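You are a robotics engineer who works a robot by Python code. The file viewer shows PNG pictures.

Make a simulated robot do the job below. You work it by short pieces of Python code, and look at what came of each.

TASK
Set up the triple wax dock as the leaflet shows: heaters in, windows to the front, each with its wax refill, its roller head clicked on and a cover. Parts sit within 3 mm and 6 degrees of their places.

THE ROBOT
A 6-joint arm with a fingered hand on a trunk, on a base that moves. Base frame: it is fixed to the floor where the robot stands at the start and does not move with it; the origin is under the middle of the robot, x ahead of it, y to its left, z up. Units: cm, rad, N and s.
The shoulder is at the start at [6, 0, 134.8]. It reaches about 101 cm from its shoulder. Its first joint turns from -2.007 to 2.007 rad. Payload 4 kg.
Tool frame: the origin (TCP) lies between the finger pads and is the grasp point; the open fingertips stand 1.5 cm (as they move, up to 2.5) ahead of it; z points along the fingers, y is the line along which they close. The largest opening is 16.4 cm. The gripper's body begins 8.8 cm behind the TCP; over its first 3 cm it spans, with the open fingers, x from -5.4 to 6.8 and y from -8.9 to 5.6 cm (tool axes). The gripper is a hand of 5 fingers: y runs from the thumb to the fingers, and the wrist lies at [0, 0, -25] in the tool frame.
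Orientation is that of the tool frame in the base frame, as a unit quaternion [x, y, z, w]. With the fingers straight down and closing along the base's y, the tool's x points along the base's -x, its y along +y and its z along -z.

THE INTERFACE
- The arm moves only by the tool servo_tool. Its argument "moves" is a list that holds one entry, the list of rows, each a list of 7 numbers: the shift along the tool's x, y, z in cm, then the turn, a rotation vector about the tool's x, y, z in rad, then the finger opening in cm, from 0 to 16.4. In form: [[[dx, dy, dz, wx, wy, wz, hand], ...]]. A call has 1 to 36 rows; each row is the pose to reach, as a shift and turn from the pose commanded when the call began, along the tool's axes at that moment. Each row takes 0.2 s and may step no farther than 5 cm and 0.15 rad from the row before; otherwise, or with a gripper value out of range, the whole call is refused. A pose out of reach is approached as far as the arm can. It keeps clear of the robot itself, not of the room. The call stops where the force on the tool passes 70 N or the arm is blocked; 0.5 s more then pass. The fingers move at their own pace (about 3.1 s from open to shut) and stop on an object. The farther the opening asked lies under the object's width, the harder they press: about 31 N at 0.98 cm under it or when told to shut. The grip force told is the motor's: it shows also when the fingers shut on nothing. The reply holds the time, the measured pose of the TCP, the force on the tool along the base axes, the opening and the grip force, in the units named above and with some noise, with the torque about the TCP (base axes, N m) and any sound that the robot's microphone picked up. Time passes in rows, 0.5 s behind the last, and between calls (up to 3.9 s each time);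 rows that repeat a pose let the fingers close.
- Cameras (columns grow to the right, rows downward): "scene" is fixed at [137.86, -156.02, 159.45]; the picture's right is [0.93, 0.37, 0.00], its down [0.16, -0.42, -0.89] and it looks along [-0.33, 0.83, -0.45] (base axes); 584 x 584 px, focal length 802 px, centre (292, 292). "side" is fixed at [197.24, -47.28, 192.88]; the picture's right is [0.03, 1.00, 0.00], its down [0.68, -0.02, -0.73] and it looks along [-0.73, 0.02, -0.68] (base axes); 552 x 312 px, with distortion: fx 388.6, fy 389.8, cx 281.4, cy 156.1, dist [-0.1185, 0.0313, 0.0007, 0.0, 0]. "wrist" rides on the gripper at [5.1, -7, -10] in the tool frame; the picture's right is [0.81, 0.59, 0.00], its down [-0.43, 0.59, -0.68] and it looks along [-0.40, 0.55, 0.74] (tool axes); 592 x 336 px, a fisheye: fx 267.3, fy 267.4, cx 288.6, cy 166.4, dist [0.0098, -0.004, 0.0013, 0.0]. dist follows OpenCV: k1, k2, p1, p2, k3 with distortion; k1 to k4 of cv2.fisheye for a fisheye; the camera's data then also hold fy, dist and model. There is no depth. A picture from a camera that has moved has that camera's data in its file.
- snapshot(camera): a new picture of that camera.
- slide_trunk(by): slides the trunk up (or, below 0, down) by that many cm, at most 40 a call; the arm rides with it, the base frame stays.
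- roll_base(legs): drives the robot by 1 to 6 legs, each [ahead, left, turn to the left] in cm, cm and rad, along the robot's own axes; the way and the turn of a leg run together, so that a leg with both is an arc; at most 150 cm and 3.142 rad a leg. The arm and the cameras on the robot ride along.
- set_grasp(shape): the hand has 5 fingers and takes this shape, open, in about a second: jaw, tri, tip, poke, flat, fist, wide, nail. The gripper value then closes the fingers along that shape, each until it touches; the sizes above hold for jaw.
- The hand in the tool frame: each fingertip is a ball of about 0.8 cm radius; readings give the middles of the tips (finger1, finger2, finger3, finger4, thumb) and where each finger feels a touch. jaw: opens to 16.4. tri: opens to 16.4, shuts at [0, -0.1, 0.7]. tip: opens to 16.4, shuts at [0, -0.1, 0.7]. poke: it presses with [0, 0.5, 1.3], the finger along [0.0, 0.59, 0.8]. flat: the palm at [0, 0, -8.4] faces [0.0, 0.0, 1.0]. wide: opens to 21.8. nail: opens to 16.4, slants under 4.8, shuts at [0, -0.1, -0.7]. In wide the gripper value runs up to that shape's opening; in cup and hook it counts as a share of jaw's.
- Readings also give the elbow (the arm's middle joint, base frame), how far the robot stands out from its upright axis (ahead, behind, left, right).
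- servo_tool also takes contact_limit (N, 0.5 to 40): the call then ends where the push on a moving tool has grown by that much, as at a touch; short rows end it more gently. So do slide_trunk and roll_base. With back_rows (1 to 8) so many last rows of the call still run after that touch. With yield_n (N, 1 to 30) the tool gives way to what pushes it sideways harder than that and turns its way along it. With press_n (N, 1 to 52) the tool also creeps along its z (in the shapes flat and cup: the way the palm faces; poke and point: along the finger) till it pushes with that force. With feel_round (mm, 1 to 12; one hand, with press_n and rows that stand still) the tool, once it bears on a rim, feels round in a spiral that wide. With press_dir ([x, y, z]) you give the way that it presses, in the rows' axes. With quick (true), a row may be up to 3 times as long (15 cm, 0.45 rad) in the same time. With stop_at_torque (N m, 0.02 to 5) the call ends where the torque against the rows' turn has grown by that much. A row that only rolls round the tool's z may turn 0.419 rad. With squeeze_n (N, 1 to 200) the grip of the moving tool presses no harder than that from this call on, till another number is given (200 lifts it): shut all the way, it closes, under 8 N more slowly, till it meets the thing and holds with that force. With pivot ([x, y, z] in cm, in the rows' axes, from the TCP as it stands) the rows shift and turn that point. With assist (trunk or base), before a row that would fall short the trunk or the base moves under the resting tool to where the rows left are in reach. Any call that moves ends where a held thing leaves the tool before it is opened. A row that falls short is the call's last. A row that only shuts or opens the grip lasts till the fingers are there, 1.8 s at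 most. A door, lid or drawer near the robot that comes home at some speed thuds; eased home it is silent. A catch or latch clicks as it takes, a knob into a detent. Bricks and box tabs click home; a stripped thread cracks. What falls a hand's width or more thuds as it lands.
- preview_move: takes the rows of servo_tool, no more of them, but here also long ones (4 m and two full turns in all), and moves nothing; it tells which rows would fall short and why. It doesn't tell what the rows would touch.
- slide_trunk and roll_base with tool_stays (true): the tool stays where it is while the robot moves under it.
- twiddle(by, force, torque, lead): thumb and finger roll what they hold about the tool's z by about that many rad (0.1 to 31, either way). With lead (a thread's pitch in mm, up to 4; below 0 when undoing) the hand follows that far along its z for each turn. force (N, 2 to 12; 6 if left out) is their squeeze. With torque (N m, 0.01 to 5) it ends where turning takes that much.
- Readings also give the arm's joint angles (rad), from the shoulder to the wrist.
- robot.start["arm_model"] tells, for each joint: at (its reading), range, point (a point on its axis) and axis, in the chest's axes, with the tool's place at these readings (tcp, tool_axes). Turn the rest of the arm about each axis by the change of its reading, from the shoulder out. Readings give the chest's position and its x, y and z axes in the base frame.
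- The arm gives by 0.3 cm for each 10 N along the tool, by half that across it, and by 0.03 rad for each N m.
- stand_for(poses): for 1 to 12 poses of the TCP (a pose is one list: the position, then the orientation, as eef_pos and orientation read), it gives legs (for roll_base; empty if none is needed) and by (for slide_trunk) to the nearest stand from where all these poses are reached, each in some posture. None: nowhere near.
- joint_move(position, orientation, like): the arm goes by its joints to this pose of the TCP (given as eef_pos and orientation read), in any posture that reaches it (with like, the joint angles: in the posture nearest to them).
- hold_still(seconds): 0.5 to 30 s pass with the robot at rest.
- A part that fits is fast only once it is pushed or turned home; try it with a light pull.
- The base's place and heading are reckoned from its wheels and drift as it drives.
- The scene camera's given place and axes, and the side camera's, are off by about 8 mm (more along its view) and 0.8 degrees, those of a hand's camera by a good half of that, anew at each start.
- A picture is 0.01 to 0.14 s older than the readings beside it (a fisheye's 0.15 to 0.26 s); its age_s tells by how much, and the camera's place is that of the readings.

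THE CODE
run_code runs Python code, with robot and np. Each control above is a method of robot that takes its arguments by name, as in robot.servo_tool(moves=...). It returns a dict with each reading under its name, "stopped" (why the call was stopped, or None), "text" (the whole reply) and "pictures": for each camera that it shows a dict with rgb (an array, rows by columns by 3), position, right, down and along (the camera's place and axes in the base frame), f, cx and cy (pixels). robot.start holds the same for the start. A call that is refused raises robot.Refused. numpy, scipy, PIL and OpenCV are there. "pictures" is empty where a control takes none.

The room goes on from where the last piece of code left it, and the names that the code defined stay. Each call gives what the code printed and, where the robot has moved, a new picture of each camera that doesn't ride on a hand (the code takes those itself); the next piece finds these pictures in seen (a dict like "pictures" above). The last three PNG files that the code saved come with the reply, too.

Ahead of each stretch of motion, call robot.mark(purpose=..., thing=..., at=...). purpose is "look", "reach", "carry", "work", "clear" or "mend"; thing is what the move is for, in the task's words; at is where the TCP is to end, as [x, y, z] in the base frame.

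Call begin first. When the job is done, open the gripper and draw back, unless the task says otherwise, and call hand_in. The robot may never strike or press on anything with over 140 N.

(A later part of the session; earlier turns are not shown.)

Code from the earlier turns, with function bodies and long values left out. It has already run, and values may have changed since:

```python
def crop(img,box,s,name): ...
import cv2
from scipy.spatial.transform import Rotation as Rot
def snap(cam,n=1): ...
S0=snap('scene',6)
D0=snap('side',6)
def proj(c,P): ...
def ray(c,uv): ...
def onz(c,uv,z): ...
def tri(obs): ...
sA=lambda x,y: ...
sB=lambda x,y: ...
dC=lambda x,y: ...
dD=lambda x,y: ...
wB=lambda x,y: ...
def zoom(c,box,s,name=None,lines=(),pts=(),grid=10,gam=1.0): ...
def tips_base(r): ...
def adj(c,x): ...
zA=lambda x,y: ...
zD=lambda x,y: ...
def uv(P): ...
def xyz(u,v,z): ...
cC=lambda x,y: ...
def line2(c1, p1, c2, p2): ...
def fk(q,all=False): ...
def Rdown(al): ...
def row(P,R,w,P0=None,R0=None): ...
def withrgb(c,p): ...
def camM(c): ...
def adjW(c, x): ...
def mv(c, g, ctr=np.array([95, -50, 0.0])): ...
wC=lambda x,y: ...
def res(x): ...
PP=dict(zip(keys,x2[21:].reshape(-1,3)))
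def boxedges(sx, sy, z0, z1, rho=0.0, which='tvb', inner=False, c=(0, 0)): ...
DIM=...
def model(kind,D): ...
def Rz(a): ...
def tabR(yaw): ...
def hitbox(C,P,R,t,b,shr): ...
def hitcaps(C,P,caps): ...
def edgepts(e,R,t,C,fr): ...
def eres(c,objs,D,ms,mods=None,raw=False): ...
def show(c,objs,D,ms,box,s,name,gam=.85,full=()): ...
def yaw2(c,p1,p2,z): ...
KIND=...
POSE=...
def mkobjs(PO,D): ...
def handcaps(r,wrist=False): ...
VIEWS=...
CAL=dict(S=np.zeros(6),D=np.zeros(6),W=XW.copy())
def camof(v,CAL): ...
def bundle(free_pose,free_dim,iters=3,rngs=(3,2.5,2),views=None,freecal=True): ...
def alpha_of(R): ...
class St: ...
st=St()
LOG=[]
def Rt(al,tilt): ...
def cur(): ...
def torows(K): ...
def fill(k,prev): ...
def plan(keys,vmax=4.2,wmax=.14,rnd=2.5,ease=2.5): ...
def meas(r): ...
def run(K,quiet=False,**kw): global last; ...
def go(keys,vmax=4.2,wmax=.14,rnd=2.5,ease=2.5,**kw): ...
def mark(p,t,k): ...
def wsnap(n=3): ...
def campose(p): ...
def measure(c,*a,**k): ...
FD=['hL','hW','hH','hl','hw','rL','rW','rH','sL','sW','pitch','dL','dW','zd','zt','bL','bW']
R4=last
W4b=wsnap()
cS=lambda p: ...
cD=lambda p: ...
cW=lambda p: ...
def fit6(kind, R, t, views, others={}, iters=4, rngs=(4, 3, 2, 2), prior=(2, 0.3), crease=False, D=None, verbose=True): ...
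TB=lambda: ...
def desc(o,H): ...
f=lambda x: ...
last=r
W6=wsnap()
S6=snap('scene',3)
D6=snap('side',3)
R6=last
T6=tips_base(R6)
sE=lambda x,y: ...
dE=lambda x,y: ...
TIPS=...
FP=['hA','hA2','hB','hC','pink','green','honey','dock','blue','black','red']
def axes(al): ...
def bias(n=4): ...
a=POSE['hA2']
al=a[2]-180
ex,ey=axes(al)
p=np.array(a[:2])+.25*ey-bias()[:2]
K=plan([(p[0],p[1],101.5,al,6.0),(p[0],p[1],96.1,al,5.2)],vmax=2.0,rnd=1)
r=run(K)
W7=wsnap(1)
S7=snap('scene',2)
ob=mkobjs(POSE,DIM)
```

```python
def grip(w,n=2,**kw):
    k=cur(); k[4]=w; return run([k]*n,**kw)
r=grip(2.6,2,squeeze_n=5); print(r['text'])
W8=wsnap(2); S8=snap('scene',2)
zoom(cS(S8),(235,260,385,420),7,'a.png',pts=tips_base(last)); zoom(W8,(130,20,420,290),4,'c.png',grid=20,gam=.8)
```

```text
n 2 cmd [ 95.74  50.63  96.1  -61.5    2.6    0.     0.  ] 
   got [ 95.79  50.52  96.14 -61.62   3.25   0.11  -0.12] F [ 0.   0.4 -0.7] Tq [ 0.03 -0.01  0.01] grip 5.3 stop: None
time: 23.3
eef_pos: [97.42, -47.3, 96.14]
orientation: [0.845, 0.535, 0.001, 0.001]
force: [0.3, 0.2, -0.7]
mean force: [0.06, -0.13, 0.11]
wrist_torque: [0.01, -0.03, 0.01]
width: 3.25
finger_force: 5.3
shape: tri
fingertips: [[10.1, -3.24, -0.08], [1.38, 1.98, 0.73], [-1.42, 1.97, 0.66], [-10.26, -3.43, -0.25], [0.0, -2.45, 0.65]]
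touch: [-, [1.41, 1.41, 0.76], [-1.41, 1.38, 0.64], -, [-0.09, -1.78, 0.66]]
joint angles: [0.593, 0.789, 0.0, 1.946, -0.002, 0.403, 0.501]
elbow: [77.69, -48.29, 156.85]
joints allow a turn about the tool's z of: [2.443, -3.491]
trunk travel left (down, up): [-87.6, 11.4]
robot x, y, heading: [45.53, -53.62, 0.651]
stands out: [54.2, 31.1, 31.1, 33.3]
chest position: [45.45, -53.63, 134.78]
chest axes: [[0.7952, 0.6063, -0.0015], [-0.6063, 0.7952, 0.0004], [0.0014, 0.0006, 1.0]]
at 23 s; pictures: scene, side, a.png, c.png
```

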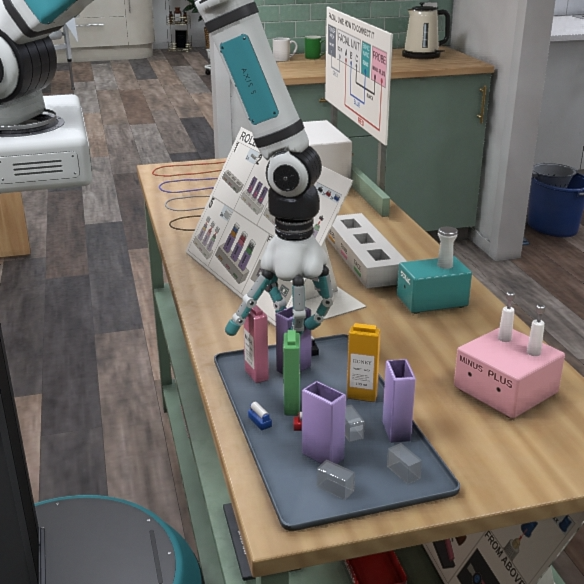

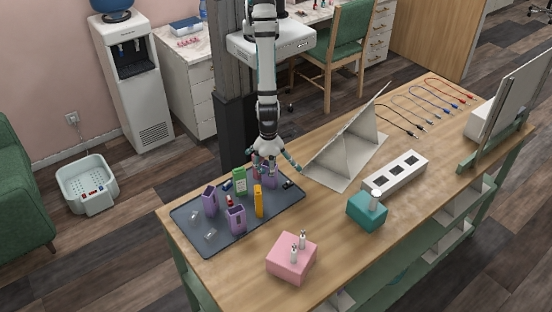

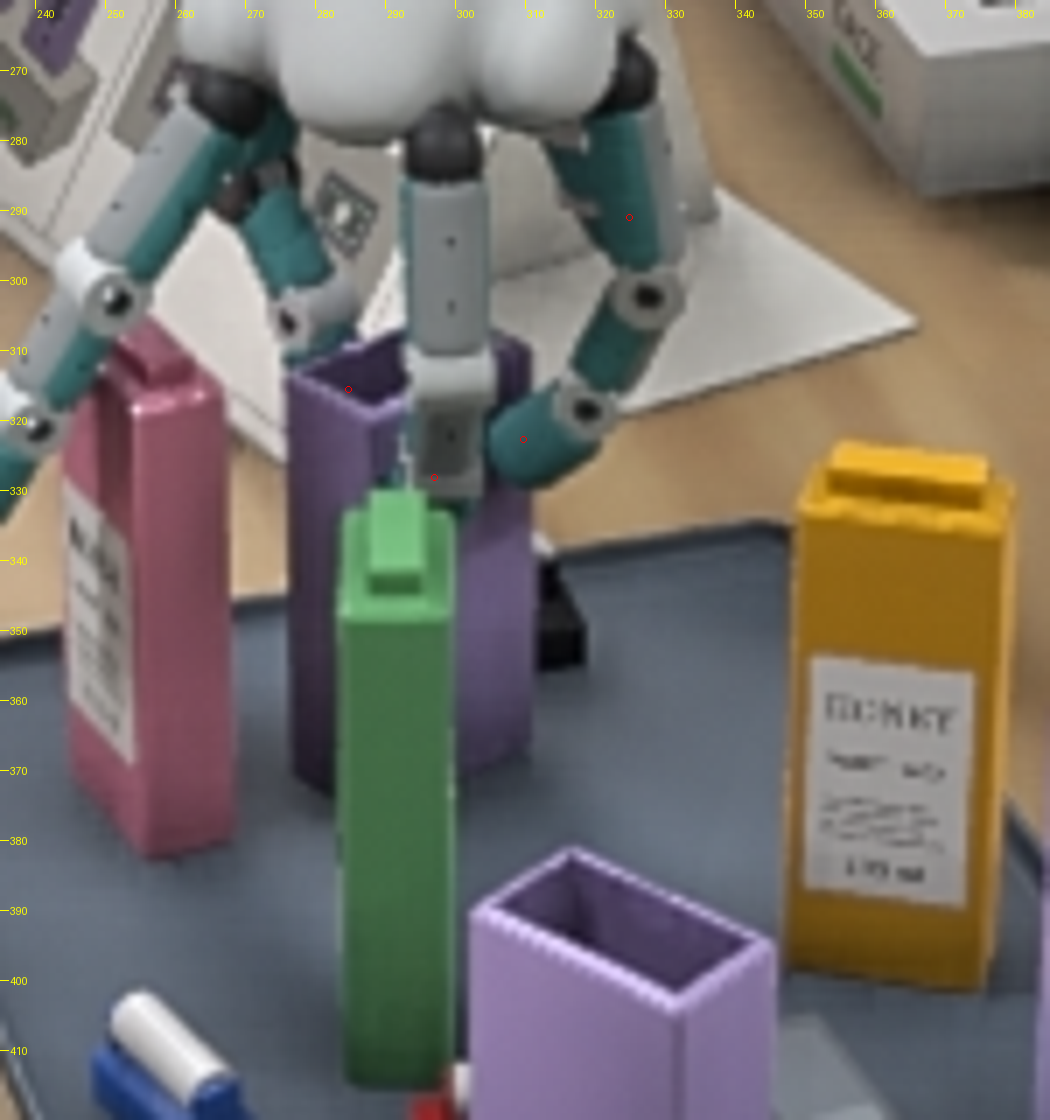

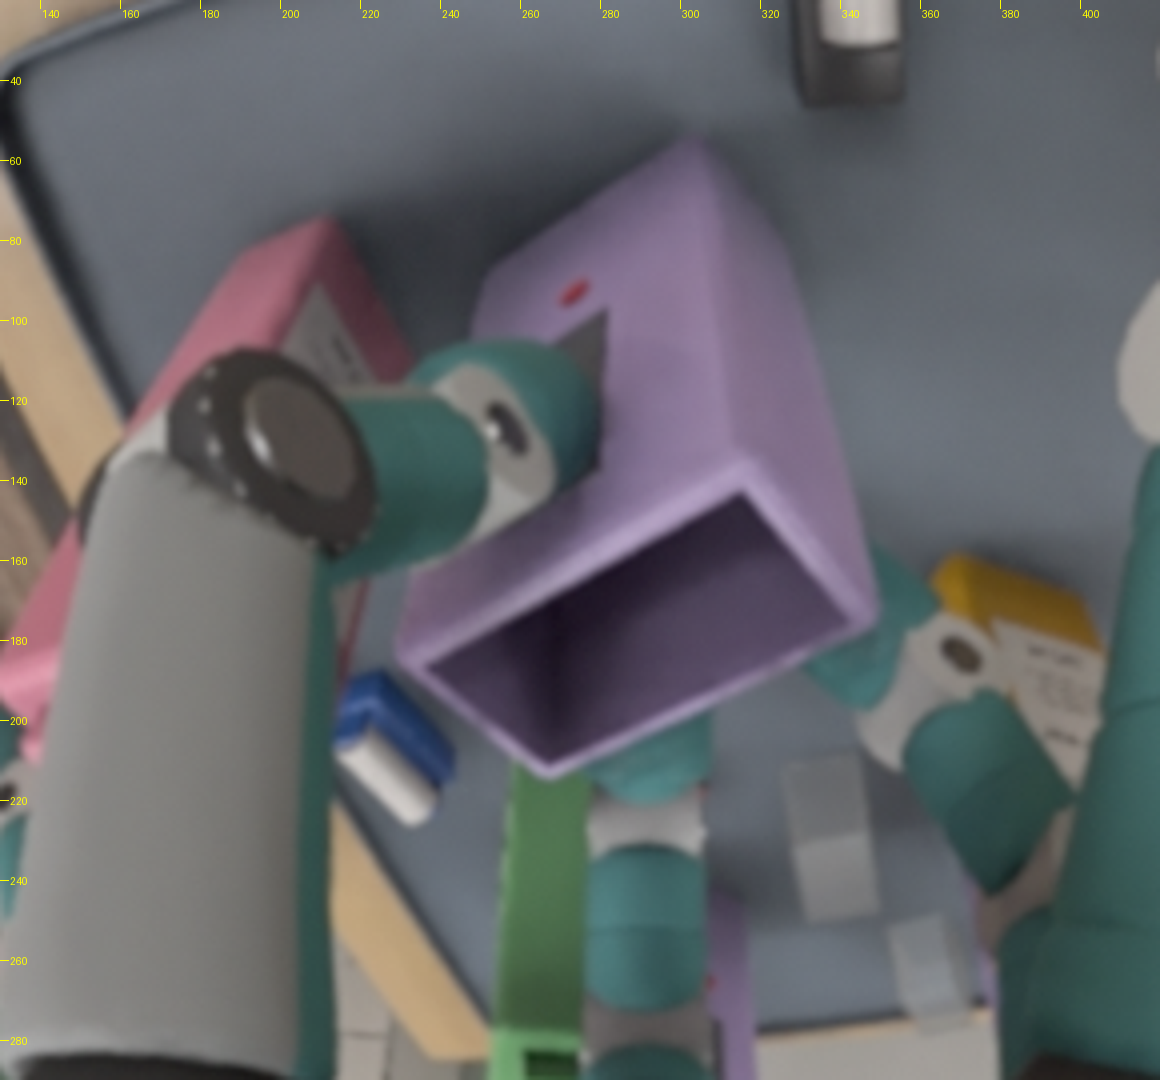

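```python
cs,cd=cS(S0),cD(D0)
teal=np.array([uv(tri([(cs,a),(cd,b)])[0]) for a,b in (((399.8,262.5),dC(915,538)),((415,279),dC(843,590)),((472,273),dC(945,680)))]); print(teal)
def handpts(P,R,w,tips=None):   # spheres (centre, radius) of the tri-shaped hand
    out=[]; r3=(w+1.6)/2; r5=np.interp(w,[0,3.2,5.1],[9.,10.7,11.9]); z5=np.interp(w,[0,3.2,5.1],[.7,-.1,-1.1])
    for az,r,z in((-18,r5,z5),(54,r3,.7),(126,r3,.7),(198,r5,z5),(270,r3,.7)):
        e=np.array([np.cos(np.radians(az)),np.sin(np.radians(az)),0]); b=e*4.4+[0,0,-9.3]; t=e*r+[0,0,z]
        if r>9: pl=[b,(b+t)/2+e*.5,t]
        else: pl=[b,e*np.interp(r,[2.4,5,9],[5.2,6.3,7.7])+[0,0,-3.8],e*(r+np.interp(r,[2.4,5,9],[1.4,1.,-.4]))+[0,0,-.8],t]
        for A,B in zip(pl[:-1],pl[1:]): out+=[(A+s*(B-A),1.05) for s in np.linspace(0,1,6)]
    out+=[(np.array([0,0,-12.]),5.8),(np.array([0,0,-18.]),5.),(np.array([0,0,-25.]),6.5),(np.array([5.6,-7.7,-11.]),2.3)]
    return P+R.apply(np.array([o[0] for o in out])),np.array([o[1] for o in out])
def boxdist(Pp,R,t,b):
    q=(Pp-t)@R-[0,0,(b[2]+b[3])/2]; d=np.abs(q)-[b[0]/2,b[1]/2,(b[3]-b[2])/2]; return np.linalg.norm(np.maximum(d,0),axis=1)+np.minimum(d.max(1),0)
ex_=PP['leafTR']-PP['leafTL']; Ll=np.linalg.norm(ex_); ex_/=Ll; ez_=(PP['leafTR']+PP['leafTL']-PP['leafBR']-PP['leafBL'])/2; ez_-=ex_*(ez_@ex_); Hl=np.linalg.norm(ez_); ez_/=Hl
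FIX={'leaflet':(np.stack([ex_,np.cross(ez_,ex_),ez_],1),(PP['leafBR']+PP['leafBL'])/2,(Ll+.6,1.2,0,Hl+.3)),
 'probe':(tabR(0),xyz(78.5,85,86),(3.4,3.4,0,15.3)),'pins':(tabR(.4),xyz(109.4,83.8,86),(9,3,0,16.7)),'pinkbox':(tabR(.4),xyz(110,81,86),(13,14,0,8))}
tc=(teal[0]+teal[2])/2; d_=teal[1]-teal[0]; FIX['teal']=(tabR(np.arctan2(d_[1],d_[0])),xyz(tc[0],tc[1],86),(np.linalg.norm(d_)+.5,np.linalg.norm(teal[2]-teal[1])+.5,0,tc[2]-86+.2))
WORLD={k:o for k,o in mkobjs(POSE,DIM).items() if k not in('hA','hA2')}
def clear(K,held=None,skip=()):
    obs=dict(FIX)
    for k,(kind,R,t) in WORLD.items():
        if k in skip: continue
        bs=model(kind,DIM)[1] or [(DIM['cL'],DIM['cW'],0,DIM['cH'])]
        for i,b in enumerate(bs): obs[k+('' if i==0 else '+')]=(R,t,b)
    K=np.vstack([cur(),K]); K=np.concatenate([np.linspace(K[i],K[i+1],4,endpoint=False) for i in range(len(K)-1)]+[K[-1:]]); res={}
    for k in K:
        P=xyz(*k[:3]); R=Rt(np.radians(k[3]),np.radians(k[5:7])); Pp,rad=handpts(P,R,k[4]); sets=[('hand',Pp,rad)]
        if held: 
            l,w,z0,z1=held; q=np.array([[a*l/2,b*w/2-.2,z] for a in(-1,0,1) for b in(-1,1) for z in np.linspace(z0,z1,7)]); sets.append(('part',P+R.apply(q),0))
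        for nm,(Ro,t,b) in obs.items():
            for s,Q,rd in sets:
                d=(boxdist(Q,Ro,t,b)-rd).min()
                if d<res.get((s,nm),(3.5,))[0]: res[(s,nm)]=(round(float(d),1),k[:3].round(0).tolist())
    print('clearance',res)
def slot(i):
    _,R,t=mkobjs(POSE,DIM)['dock']; return uv(t+R[:,0]*(i-2)*DIM['pitch'])
s=slot(1); c=cur()
K=plan([(c[0],c[1],103),(91,62,114.8,-42),(80,75,115,-15),(s[0]+3,s[1]+.3,115,0),(s[0]-.05,s[1]+.35,103.0,0)],vmax=4,rnd=5); print(len(K),s)
clear(K,(5.2,3.1,-1,10)); print(robot.preview_move(moves=[torows(K)])['text'][:200])
```

```text
[[74.945 76.986 93.419]
 [82.733 77.067 93.292]
 [83.436 87.995 93.667]]
23 [46.779 76.532 90.729]
clearance {('hand', 'pink'): (0.2, [96.0, 51.0, 96.0]), ('part', 'pink'): (2.5, [96.0, 51.0, 99.0]), ('hand', 'pink+'): (0.4, [96.0, 51.0, 96.0]), ('part', 'pink+'): (3.0, [96.0, 51.0, 97.0]), ('hand', 'green'): (2.9, [96.0, 51.0, 96.0]), ('hand', 'green+'): (3.3, [96.0, 51.0, 96.0]), ('part', 'black'): (1.8, [96.0, 51.0, 97.0]), ('part', 'black+'): (2.1, [96.0, 51.0, 96.0]), ('hand', 'leaflet'): (2.0, [89.0, 64.0, 114.0]), ('part', 'dock'): (2.3, [47.0, 77.0, 103.0])}
every row is in reach
fingertips at the last pose, as now bent (base frame): [[80.9, 13.9, 103.2], [90.3, 10.0, 102.4], [91.9, 7.8, 102.4], [92.9, -2.6, 103.3], [87.6, 6.3, 102.4]]
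at 23 s; pictures: scene, side
```

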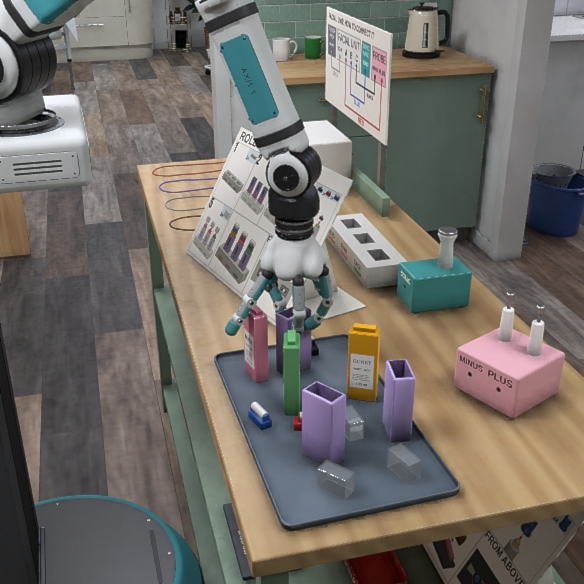

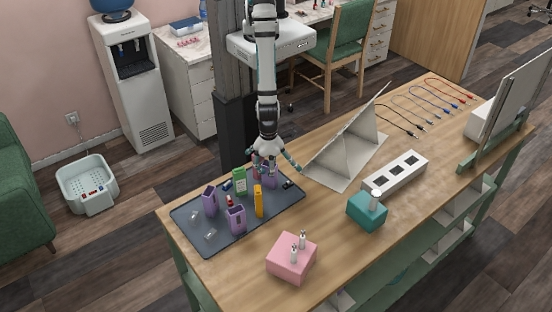

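```python
K=plan([(c[0],c[1],104),(92.5,60,115.3,-45),(80,75.5,115.3,-15),(s[0]+4,s[1]+.3,115,0),(s[0]-.05,s[1]+.35,103.0,0)],vmax=4,rnd=5); K=np.vstack([K,K[-1]])
mark('carry','heater',(s[0],s[1],97))
r=run(K,squeeze_n=8); print(r['text'])
W9=wsnap(3); S9=snap('scene',4); D9=snap('side',4); R9=last
zoom(cS(S9),(290,120,420,290),7,'a.png',pts=tips_base(last)); zoom(cD(D9),(370,90,470,200),10,'b.png',pts=tips_base(last)); zoom(W9,(100,0,460,290),4,'c.png',grid=20,gam=.9)
```

```text
n 24 cmd [ 46.73  76.88 103.     0.     2.6    0.     0.  ] 
   got [ 46.85  76.75 103.11  -0.04   3.1    0.     0.  ] F [ 1.1 -0.9 -1.4] Tq [ 0.02  0.01 -0.03] grip 8.3 stop: None
time: 28.9
eef_pos: [89.59, 7.67, 103.11]
orientation: [0.452, 0.892, 0.0, 0.0]
force: [-0.1, -1.4, -1.4]
wrist_torque: [0.02, -0.01, -0.03]
width: 3.1
finger_force: 8.3
shape: tri
fingertips: [[8.93, -2.77, 0.43], [1.4, 1.92, 0.74], [-1.37, 1.92, 0.68], [-8.96, -2.84, 0.55], [0.0, -2.45, 0.65]]
touch: [-, [1.4, 1.3, 0.8], [-1.42, 1.3, 0.64], -, [-0.01, -1.92, 0.66]]
joint angles: [-0.316, 1.115, 0.0, 1.021, 0.002, 1.004, 0.332]
elbow: [69.08, -22.64, 147.03]
joints allow a turn about the tool's z of: [2.618, -3.316]
trunk travel left (down, up): [-87.6, 11.4]
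robot x, y, heading: [45.53, -53.62, 0.651]
stands out: [78.4, 31.1, 31.9, 30.8]
chest position: [45.46, -53.28, 134.78]
chest axes: [[0.7952, 0.6063, -0.0025], [-0.6063, 0.7952, -0.0018], [0.0009, 0.0029, 1.0]]
at 29 s; pictures: scene, side, a.png, b.png, c.png
```

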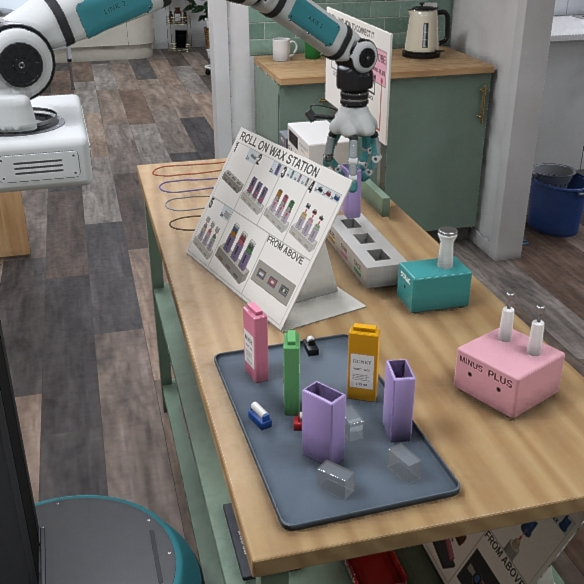

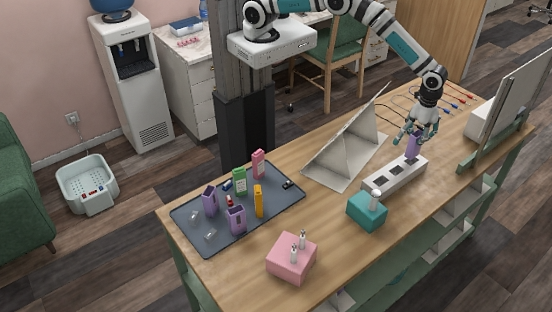

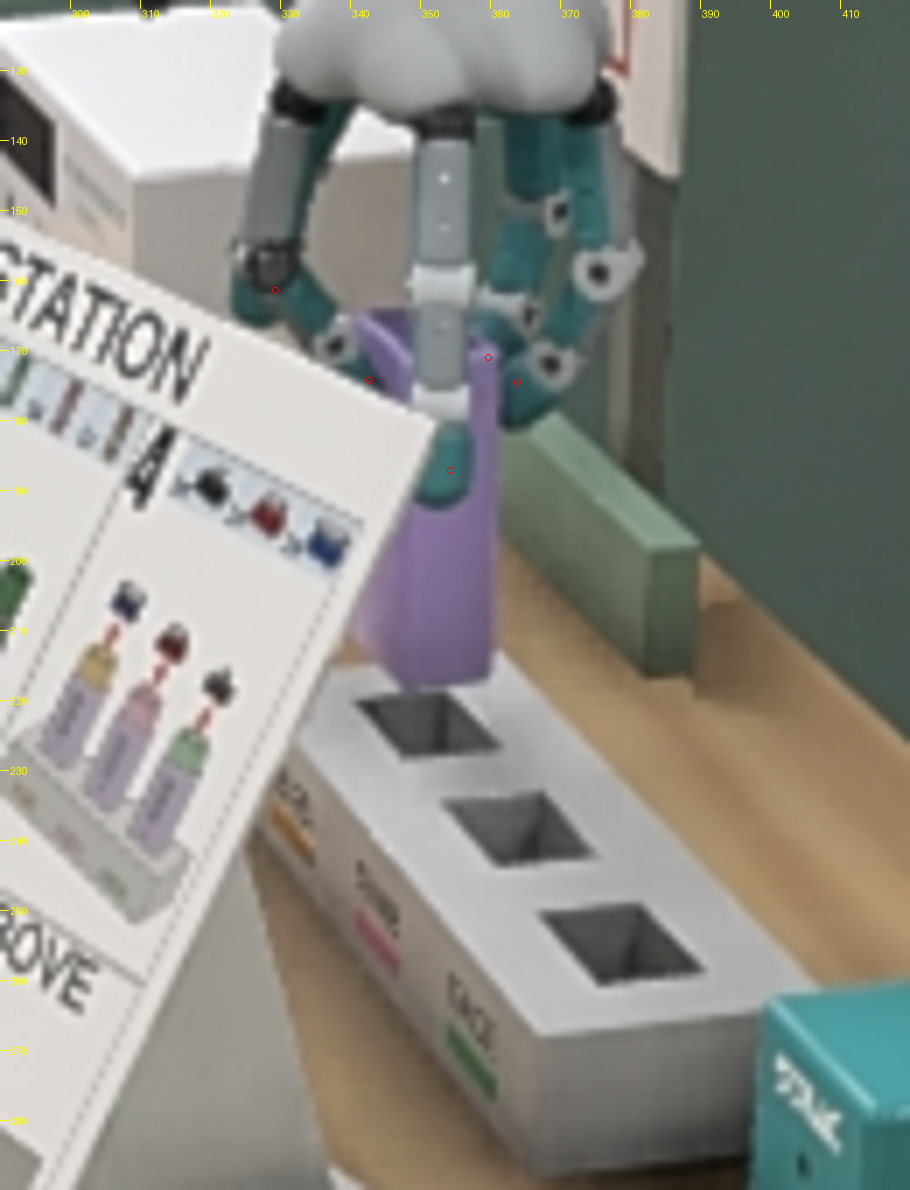

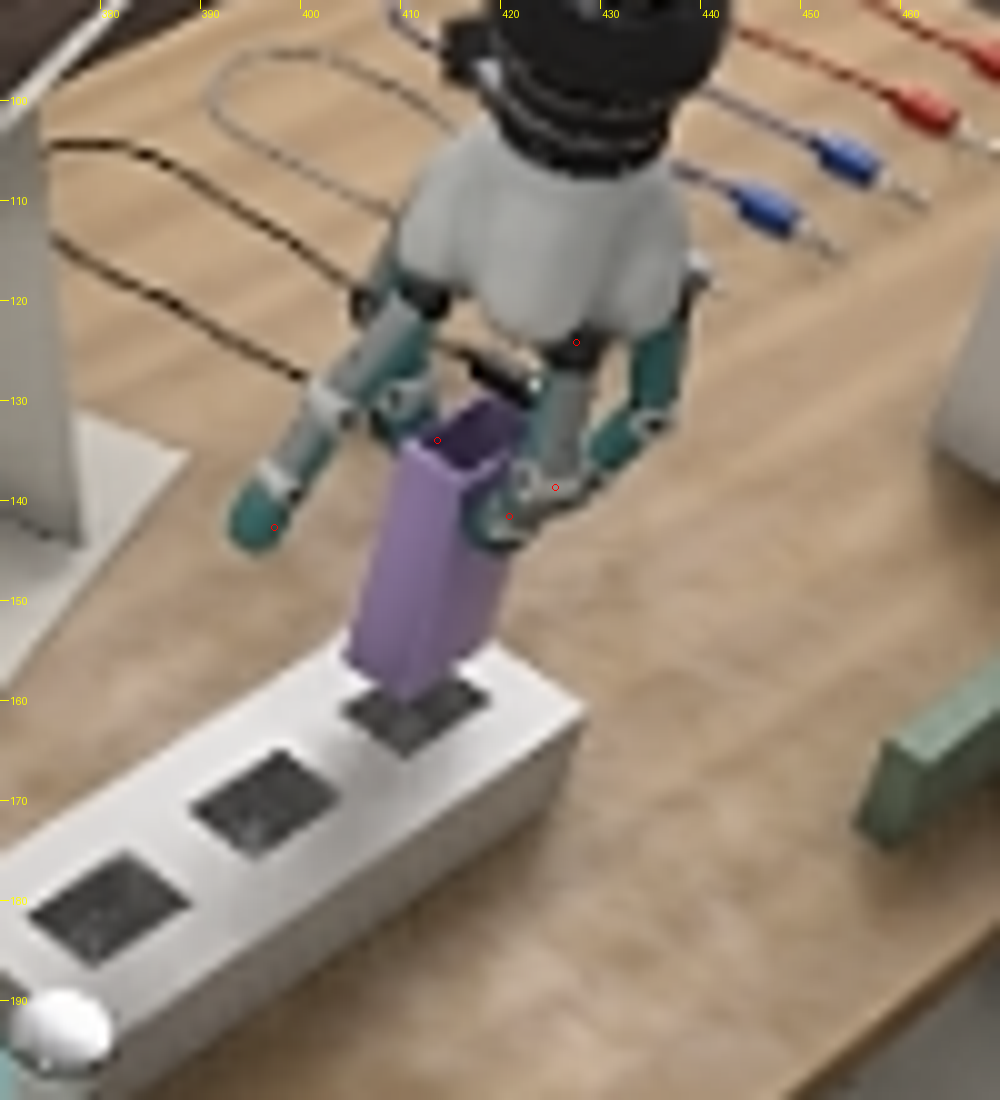

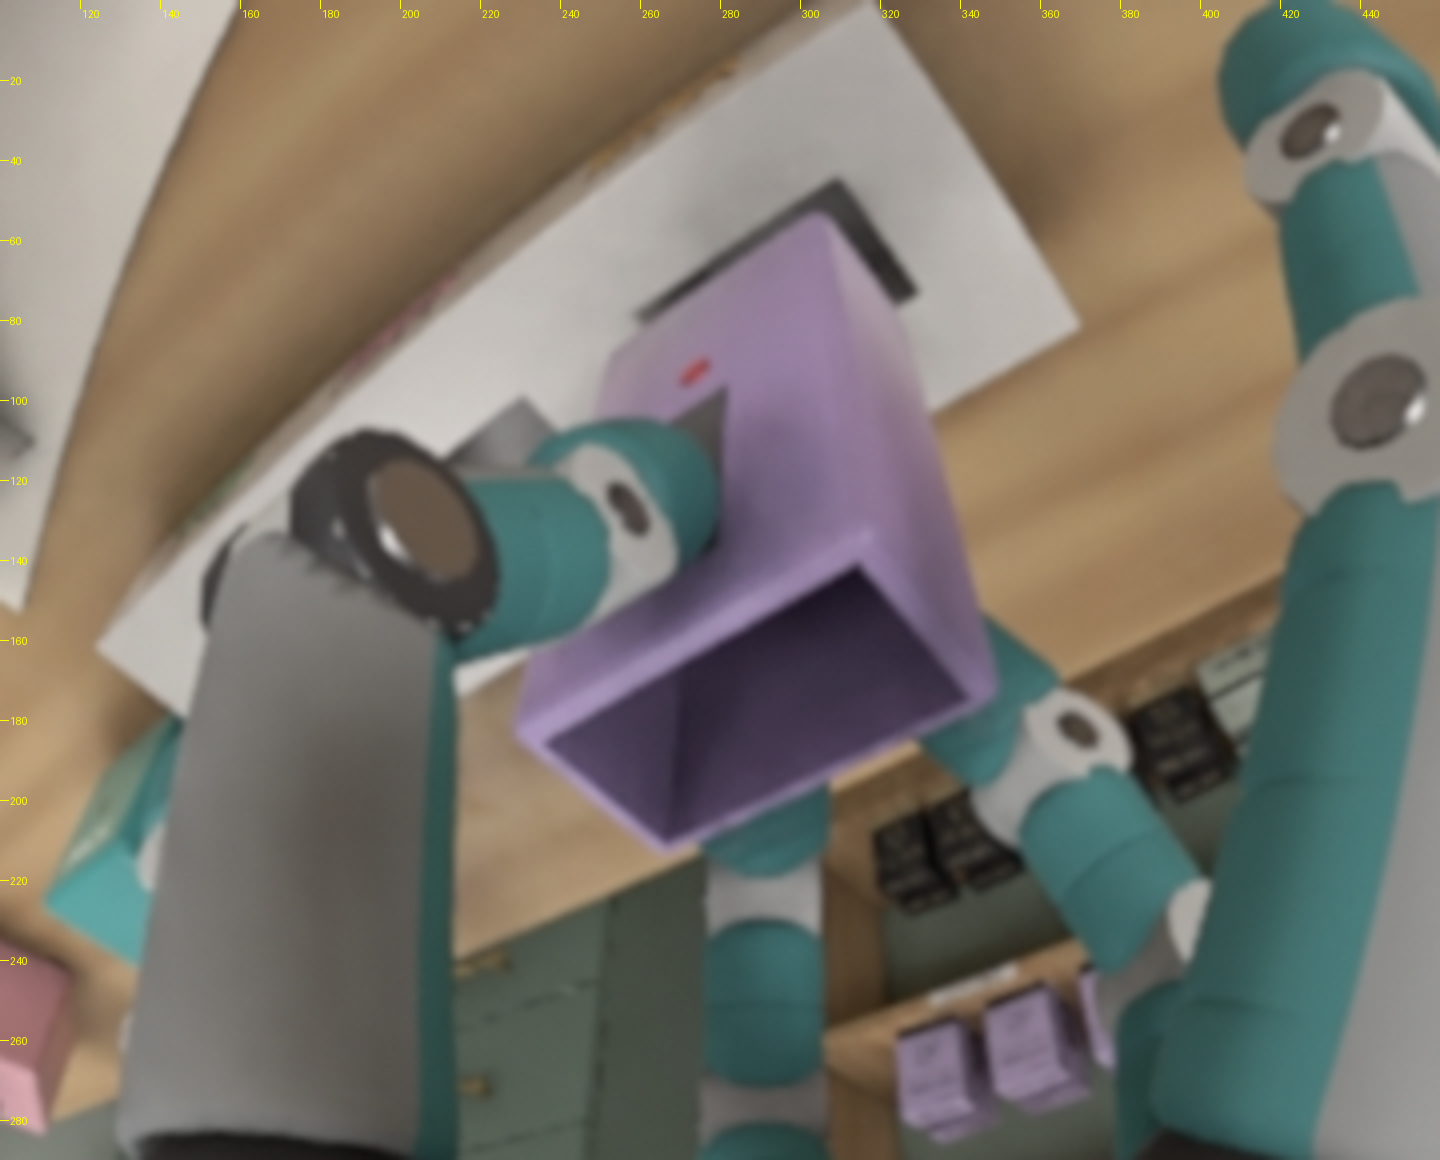

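```python
_model=model
def model(kind,D):
    if kind=='heaterB':
        e,b=_model('heater',D); return e+boxedges(D['hL'],D['hW'],0,D['hH'],.05,'b'),b
    return _model(kind,D)
def colmask(p,dil=3):   # fingers in the wrist picture: teal, and what the capsules cover is handled apart
    hsv=cv2.cvtColor(p['rgb'],cv2.COLOR_RGB2HSV); m=(hsv[...,0]>78)&(hsv[...,0]<100)&(hsv[...,1]>60)
    return cv2.dilate(m.astype(np.uint8),np.ones((2*dil+1,2*dil+1),np.uint8))>0
def polymask(shape,*polys):
    m=np.zeros(shape[:2],np.uint8)
    for p in polys: cv2.fillPoly(m,[np.int32(p)],1)
    return m>0
def thumbmask(p,dx=0,dy=0): return colmask(p)|polymask(p['rgb'].shape,np.array([(120,336),(135,200),(146,140),(168,115),(185,102),(205,106),(220,115),(232,110),(250,100),(270,102),(284,115),(284,138),(268,156),(218,172),(218,336)])+[dx,dy])
LEAFS=polymask((584,584),[(235,122),(357,178),(283,335),(180,255)])
def toolof(r): return Rot.from_quat(r['orientation']).as_matrix(),np.array(r['eef_pos'])
def inhand(o,r): R,p=toolof(r); return (o[0],R.T@o[1],R.T@(o[2]-p))
def atpose(h,r): R,p=toolof(r); return (h[0],R@h[1],R@h[2]+p)
def rel(o,tgt,H):  # part against its place, in table axes
    Rl=tgt[1].T@o[1]; yaw=np.degrees(np.arctan2(Rl[1,0],Rl[0,0])); yaw=(yaw+90)%180-90
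    return np.r_[uv(o[2]-tgt[2]),yaw,np.degrees(uv(o[1][:,2]-tgt[1][:,2])[:2])]
H=DIM['hH']; h0=inhand(('heaterB',)+mkobjs(POSE,DIM)['hA2'][1:],W8['read']); o=atpose(h0,R9); dock=mkobjs(POSE,DIM)['dock']
vw=[(cW(W9),[],thumbmask(W9))]; vf=[(cS(S9),handcaps(R9),LEAFS),(cD(D9),handcaps(R9),None)]
ow,m1=fit6('heaterB',o[1],o[2],vw,{},prior=(.3,.03)); print('wrist',desc(ow,H))
dw,m2=fit6('dock',dock[1],dock[2],vw,{'h':ow},rngs=(6,4,2,2),prior=(.4,.003)); print('dock',desc(dw,0))
of,m3=fit6('heaterB',o[1],o[2],vf,{},prior=(.5,.02),rngs=(3,3,2,2)); print('fixed',desc(of,H))
df,m4=fit6('dock',dock[1],dock[2],vf,{'h':of},prior=(.4,.003),rngs=(2,2)); print('dock',desc(df,0))
sl=lambda d,i:(d[0],d[1],d[2]+d[1][:,0]*(i-2)*DIM['pitch'])
print('rel wrist',rel(ow,sl(dw,1),H),'\nrel fixed',rel(of,sl(df,1),H)); print('pred',desc(o,H))
im=show(cW(W9),{'o':ow,'d':dw},DIM,m1[0]+[('d',)+m[1:] for m in m2[0]],(110,0,390,230),5,'a.png'); show(cS(S9),{'o':of,'d':df},DIM,m3[0]+[('d',)+m[1:] for m in m4[0]],(320,150,410,275),9,'b.png')
```

```text
fit [(206, 0.26)] sd [0.01 0.01 0.02] [0.06 0.09 0.21]
wrist bottom [46.9  76.5  93.21] top [ 46.86  76.31 104.17] yaw -179.71 lean(u,v) [-0.19 -0.97]
fit [(197, 0.09)] sd [0.01 0.01 0.03] [0.11 0.16 0.08]
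dock bottom [55.57 76.94 90.84] top [55.57 76.94 90.84] yaw 0.02 lean(u,v) [0.04 0.01]
fit [(26, 0.22), (25, 0.18)] sd [0.05 0.06 0.04] [0.46 0.38 0.76]
fixed bottom [47.14 76.11 93.11] top [ 47.14  76.   104.07] yaw -179.10 lean(u,v) [ 0.01 -0.61]
fit [(113, 0.11), (86, 0.1)] sd [0.02 0.03 0.02] [0.09 0.12 0.08]
dock bottom [55.7  76.54 90.73] top [55.7  76.54 90.73] yaw 0.00 lean(u,v) [ 0.03 -0.05]
rel wrist [ 0.248 -0.437  2.371  0.272 -0.23  -0.979] 
rel fixed [ 0.361 -0.421  2.377  0.895 -0.016 -0.559]
pred bottom [46.89 76.47 93.12] top [ 46.88  76.5  104.08] yaw -179.92 lean(u,v) [-0.04  0.16]
at 29 s; pictures: a.png, b.png
```

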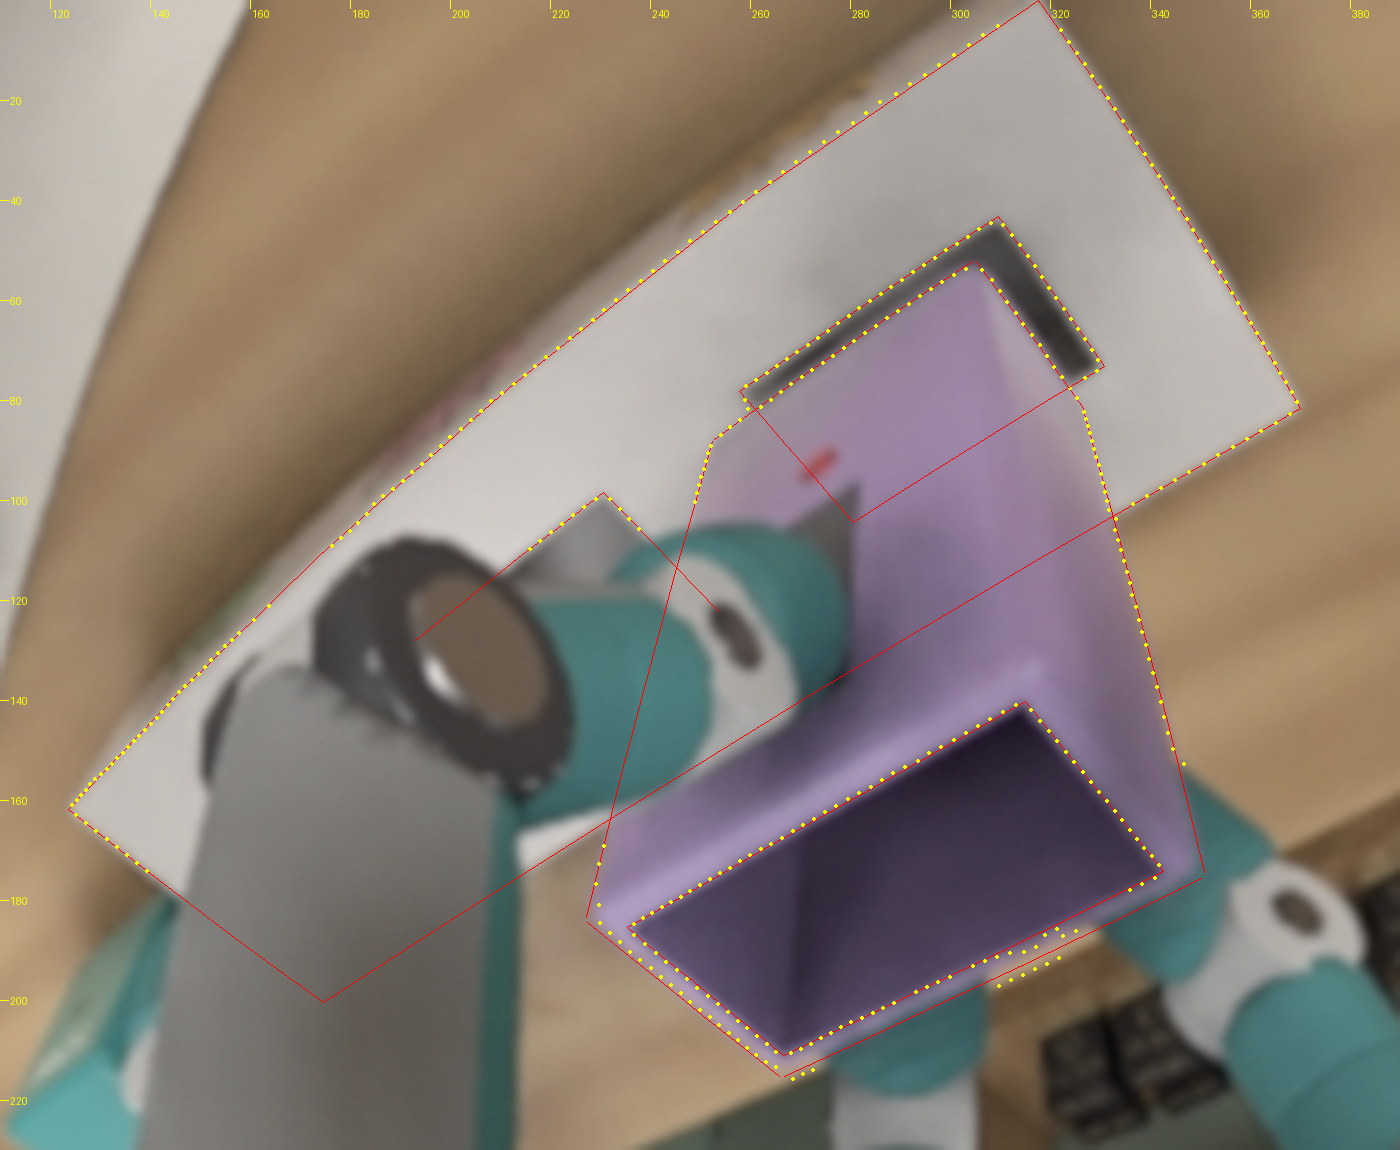

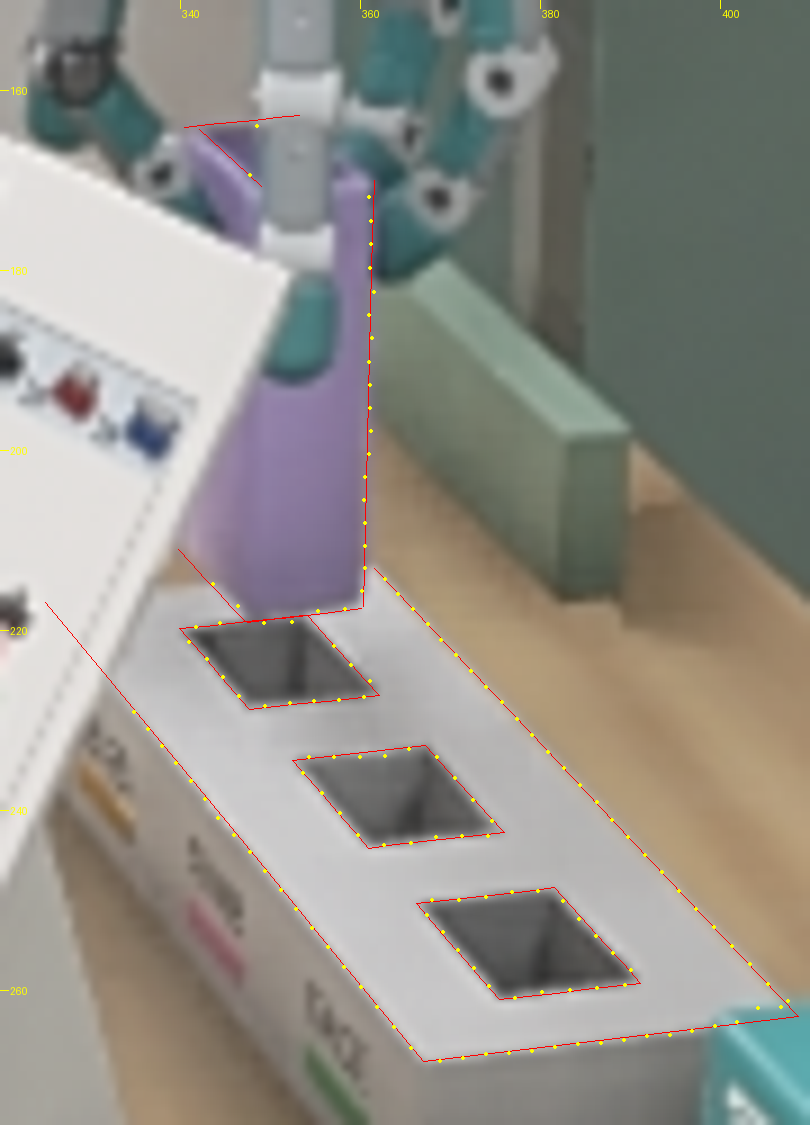

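```python
def corr(e,below):
    # e: du,dv,gap,yaw,lean u,lean v of the part's bottom, which is `below` cm under the TCP. Gives the commanded pose that cancels it.
    k=cur(); k[3]-=e[3]; k[5]+=e[5]; k[6]-=e[4]
    k[0]+=-e[0]-below*np.radians(e[4]); k[1]+=-e[1]-below*np.radians(e[5]); return k
def lower(k,z1,z2,step=.3,vmax=1.2,**kw):
    # glide to k's place at height z1, then straight down to z2 in short rows
    a=k.copy(); a[2]=z1; K=plan([a],vmax=vmax,ease=1.5); n=int(np.ceil((z1-z2)/step))
    D=np.tile(a,(n,1)); D[:,2]=np.linspace(z1,z2,n+1)[1:]; return run(np.vstack([K,D]),**kw)
e=np.array([.27,-.43,2.37,.35,-.15,-.75]); k=corr(e,10); z0=cur()[2]-e[2]; print(k,z0)
mark('carry','heater',(k[0],k[1],z0-3.5))
r=lower(k,z0+.6,z0-4.6,step=.3,contact_limit=3.5); print(r['text']); print('depth',z0+.11-meas(r)[2])
W10=wsnap(2); S10=snap('scene',2)
zoom(cS(S10),(290,140,420,290),7,'a.png'); zoom(W10,(100,0,460,290),3.5,'c.png',grid=20,gam=.9)
```

```text
[ 46.485  77.443 103.     -0.35    2.6    -0.75    0.15 ] 100.63
n 22 cmd [46.48 77.44 96.03 -0.35  2.6  -0.75  0.15] 
   got [46.53 77.34 97.84 -0.4   3.09 -0.82  0.1 ] F [-0.2  0.8 -1.1] Tq [ 0.02 -0.01 -0.01] grip 8.2 stop: stopped in row 19: the force on the tool changed by as much as was asked; the commanded pose now lies on the row's line, as far along as the tool got
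time: 33.3
eef_pos: [89.88, 8.28, 97.84]
orientation: [0.455, 0.891, -0.006, -0.004]
force: [0.5, 0.6, -1.1]
wrist_torque: [0.0, -0.02, -0.01]
width: 3.09
finger_force: 8.2
shape: tri
fingertips: [[8.93, -2.77, 0.43], [1.39, 1.91, 0.56], [-1.37, 1.92, 0.68], [-8.96, -2.84, 0.55], [0.0, -2.45, 0.65]]
touch: [-, [1.39, 1.27, 0.61], [-1.36, 1.29, 0.69], -, [-0.03, -1.91, 0.75]]
joint angles: [-0.318, 1.25, 0.0, 0.908, 0.007, 0.993, 0.34]
elbow: [69.68, -21.35, 142.35]
joints allow a turn about the tool's z of: [2.618, -3.316]
trunk travel left (down, up): [-87.6, 11.4]
robot x, y, heading: [45.53, -53.62, 0.651]
stands out: [79.0, 31.1, 32.3, 30.8]
chest position: [45.45, -53.28, 134.78]
chest axes: [[0.7952, 0.6063, -0.0024], [-0.6063, 0.7952, -0.0018], [0.0008, 0.0029, 1.0]]
stopped in row 19: the force on the tool changed by as much as was asked; the commanded pose now lies on the row's line, as far along as the tool got
depth 2.8999999999999915
at 33 s; pictures: scene, side, a.png, c.png
```

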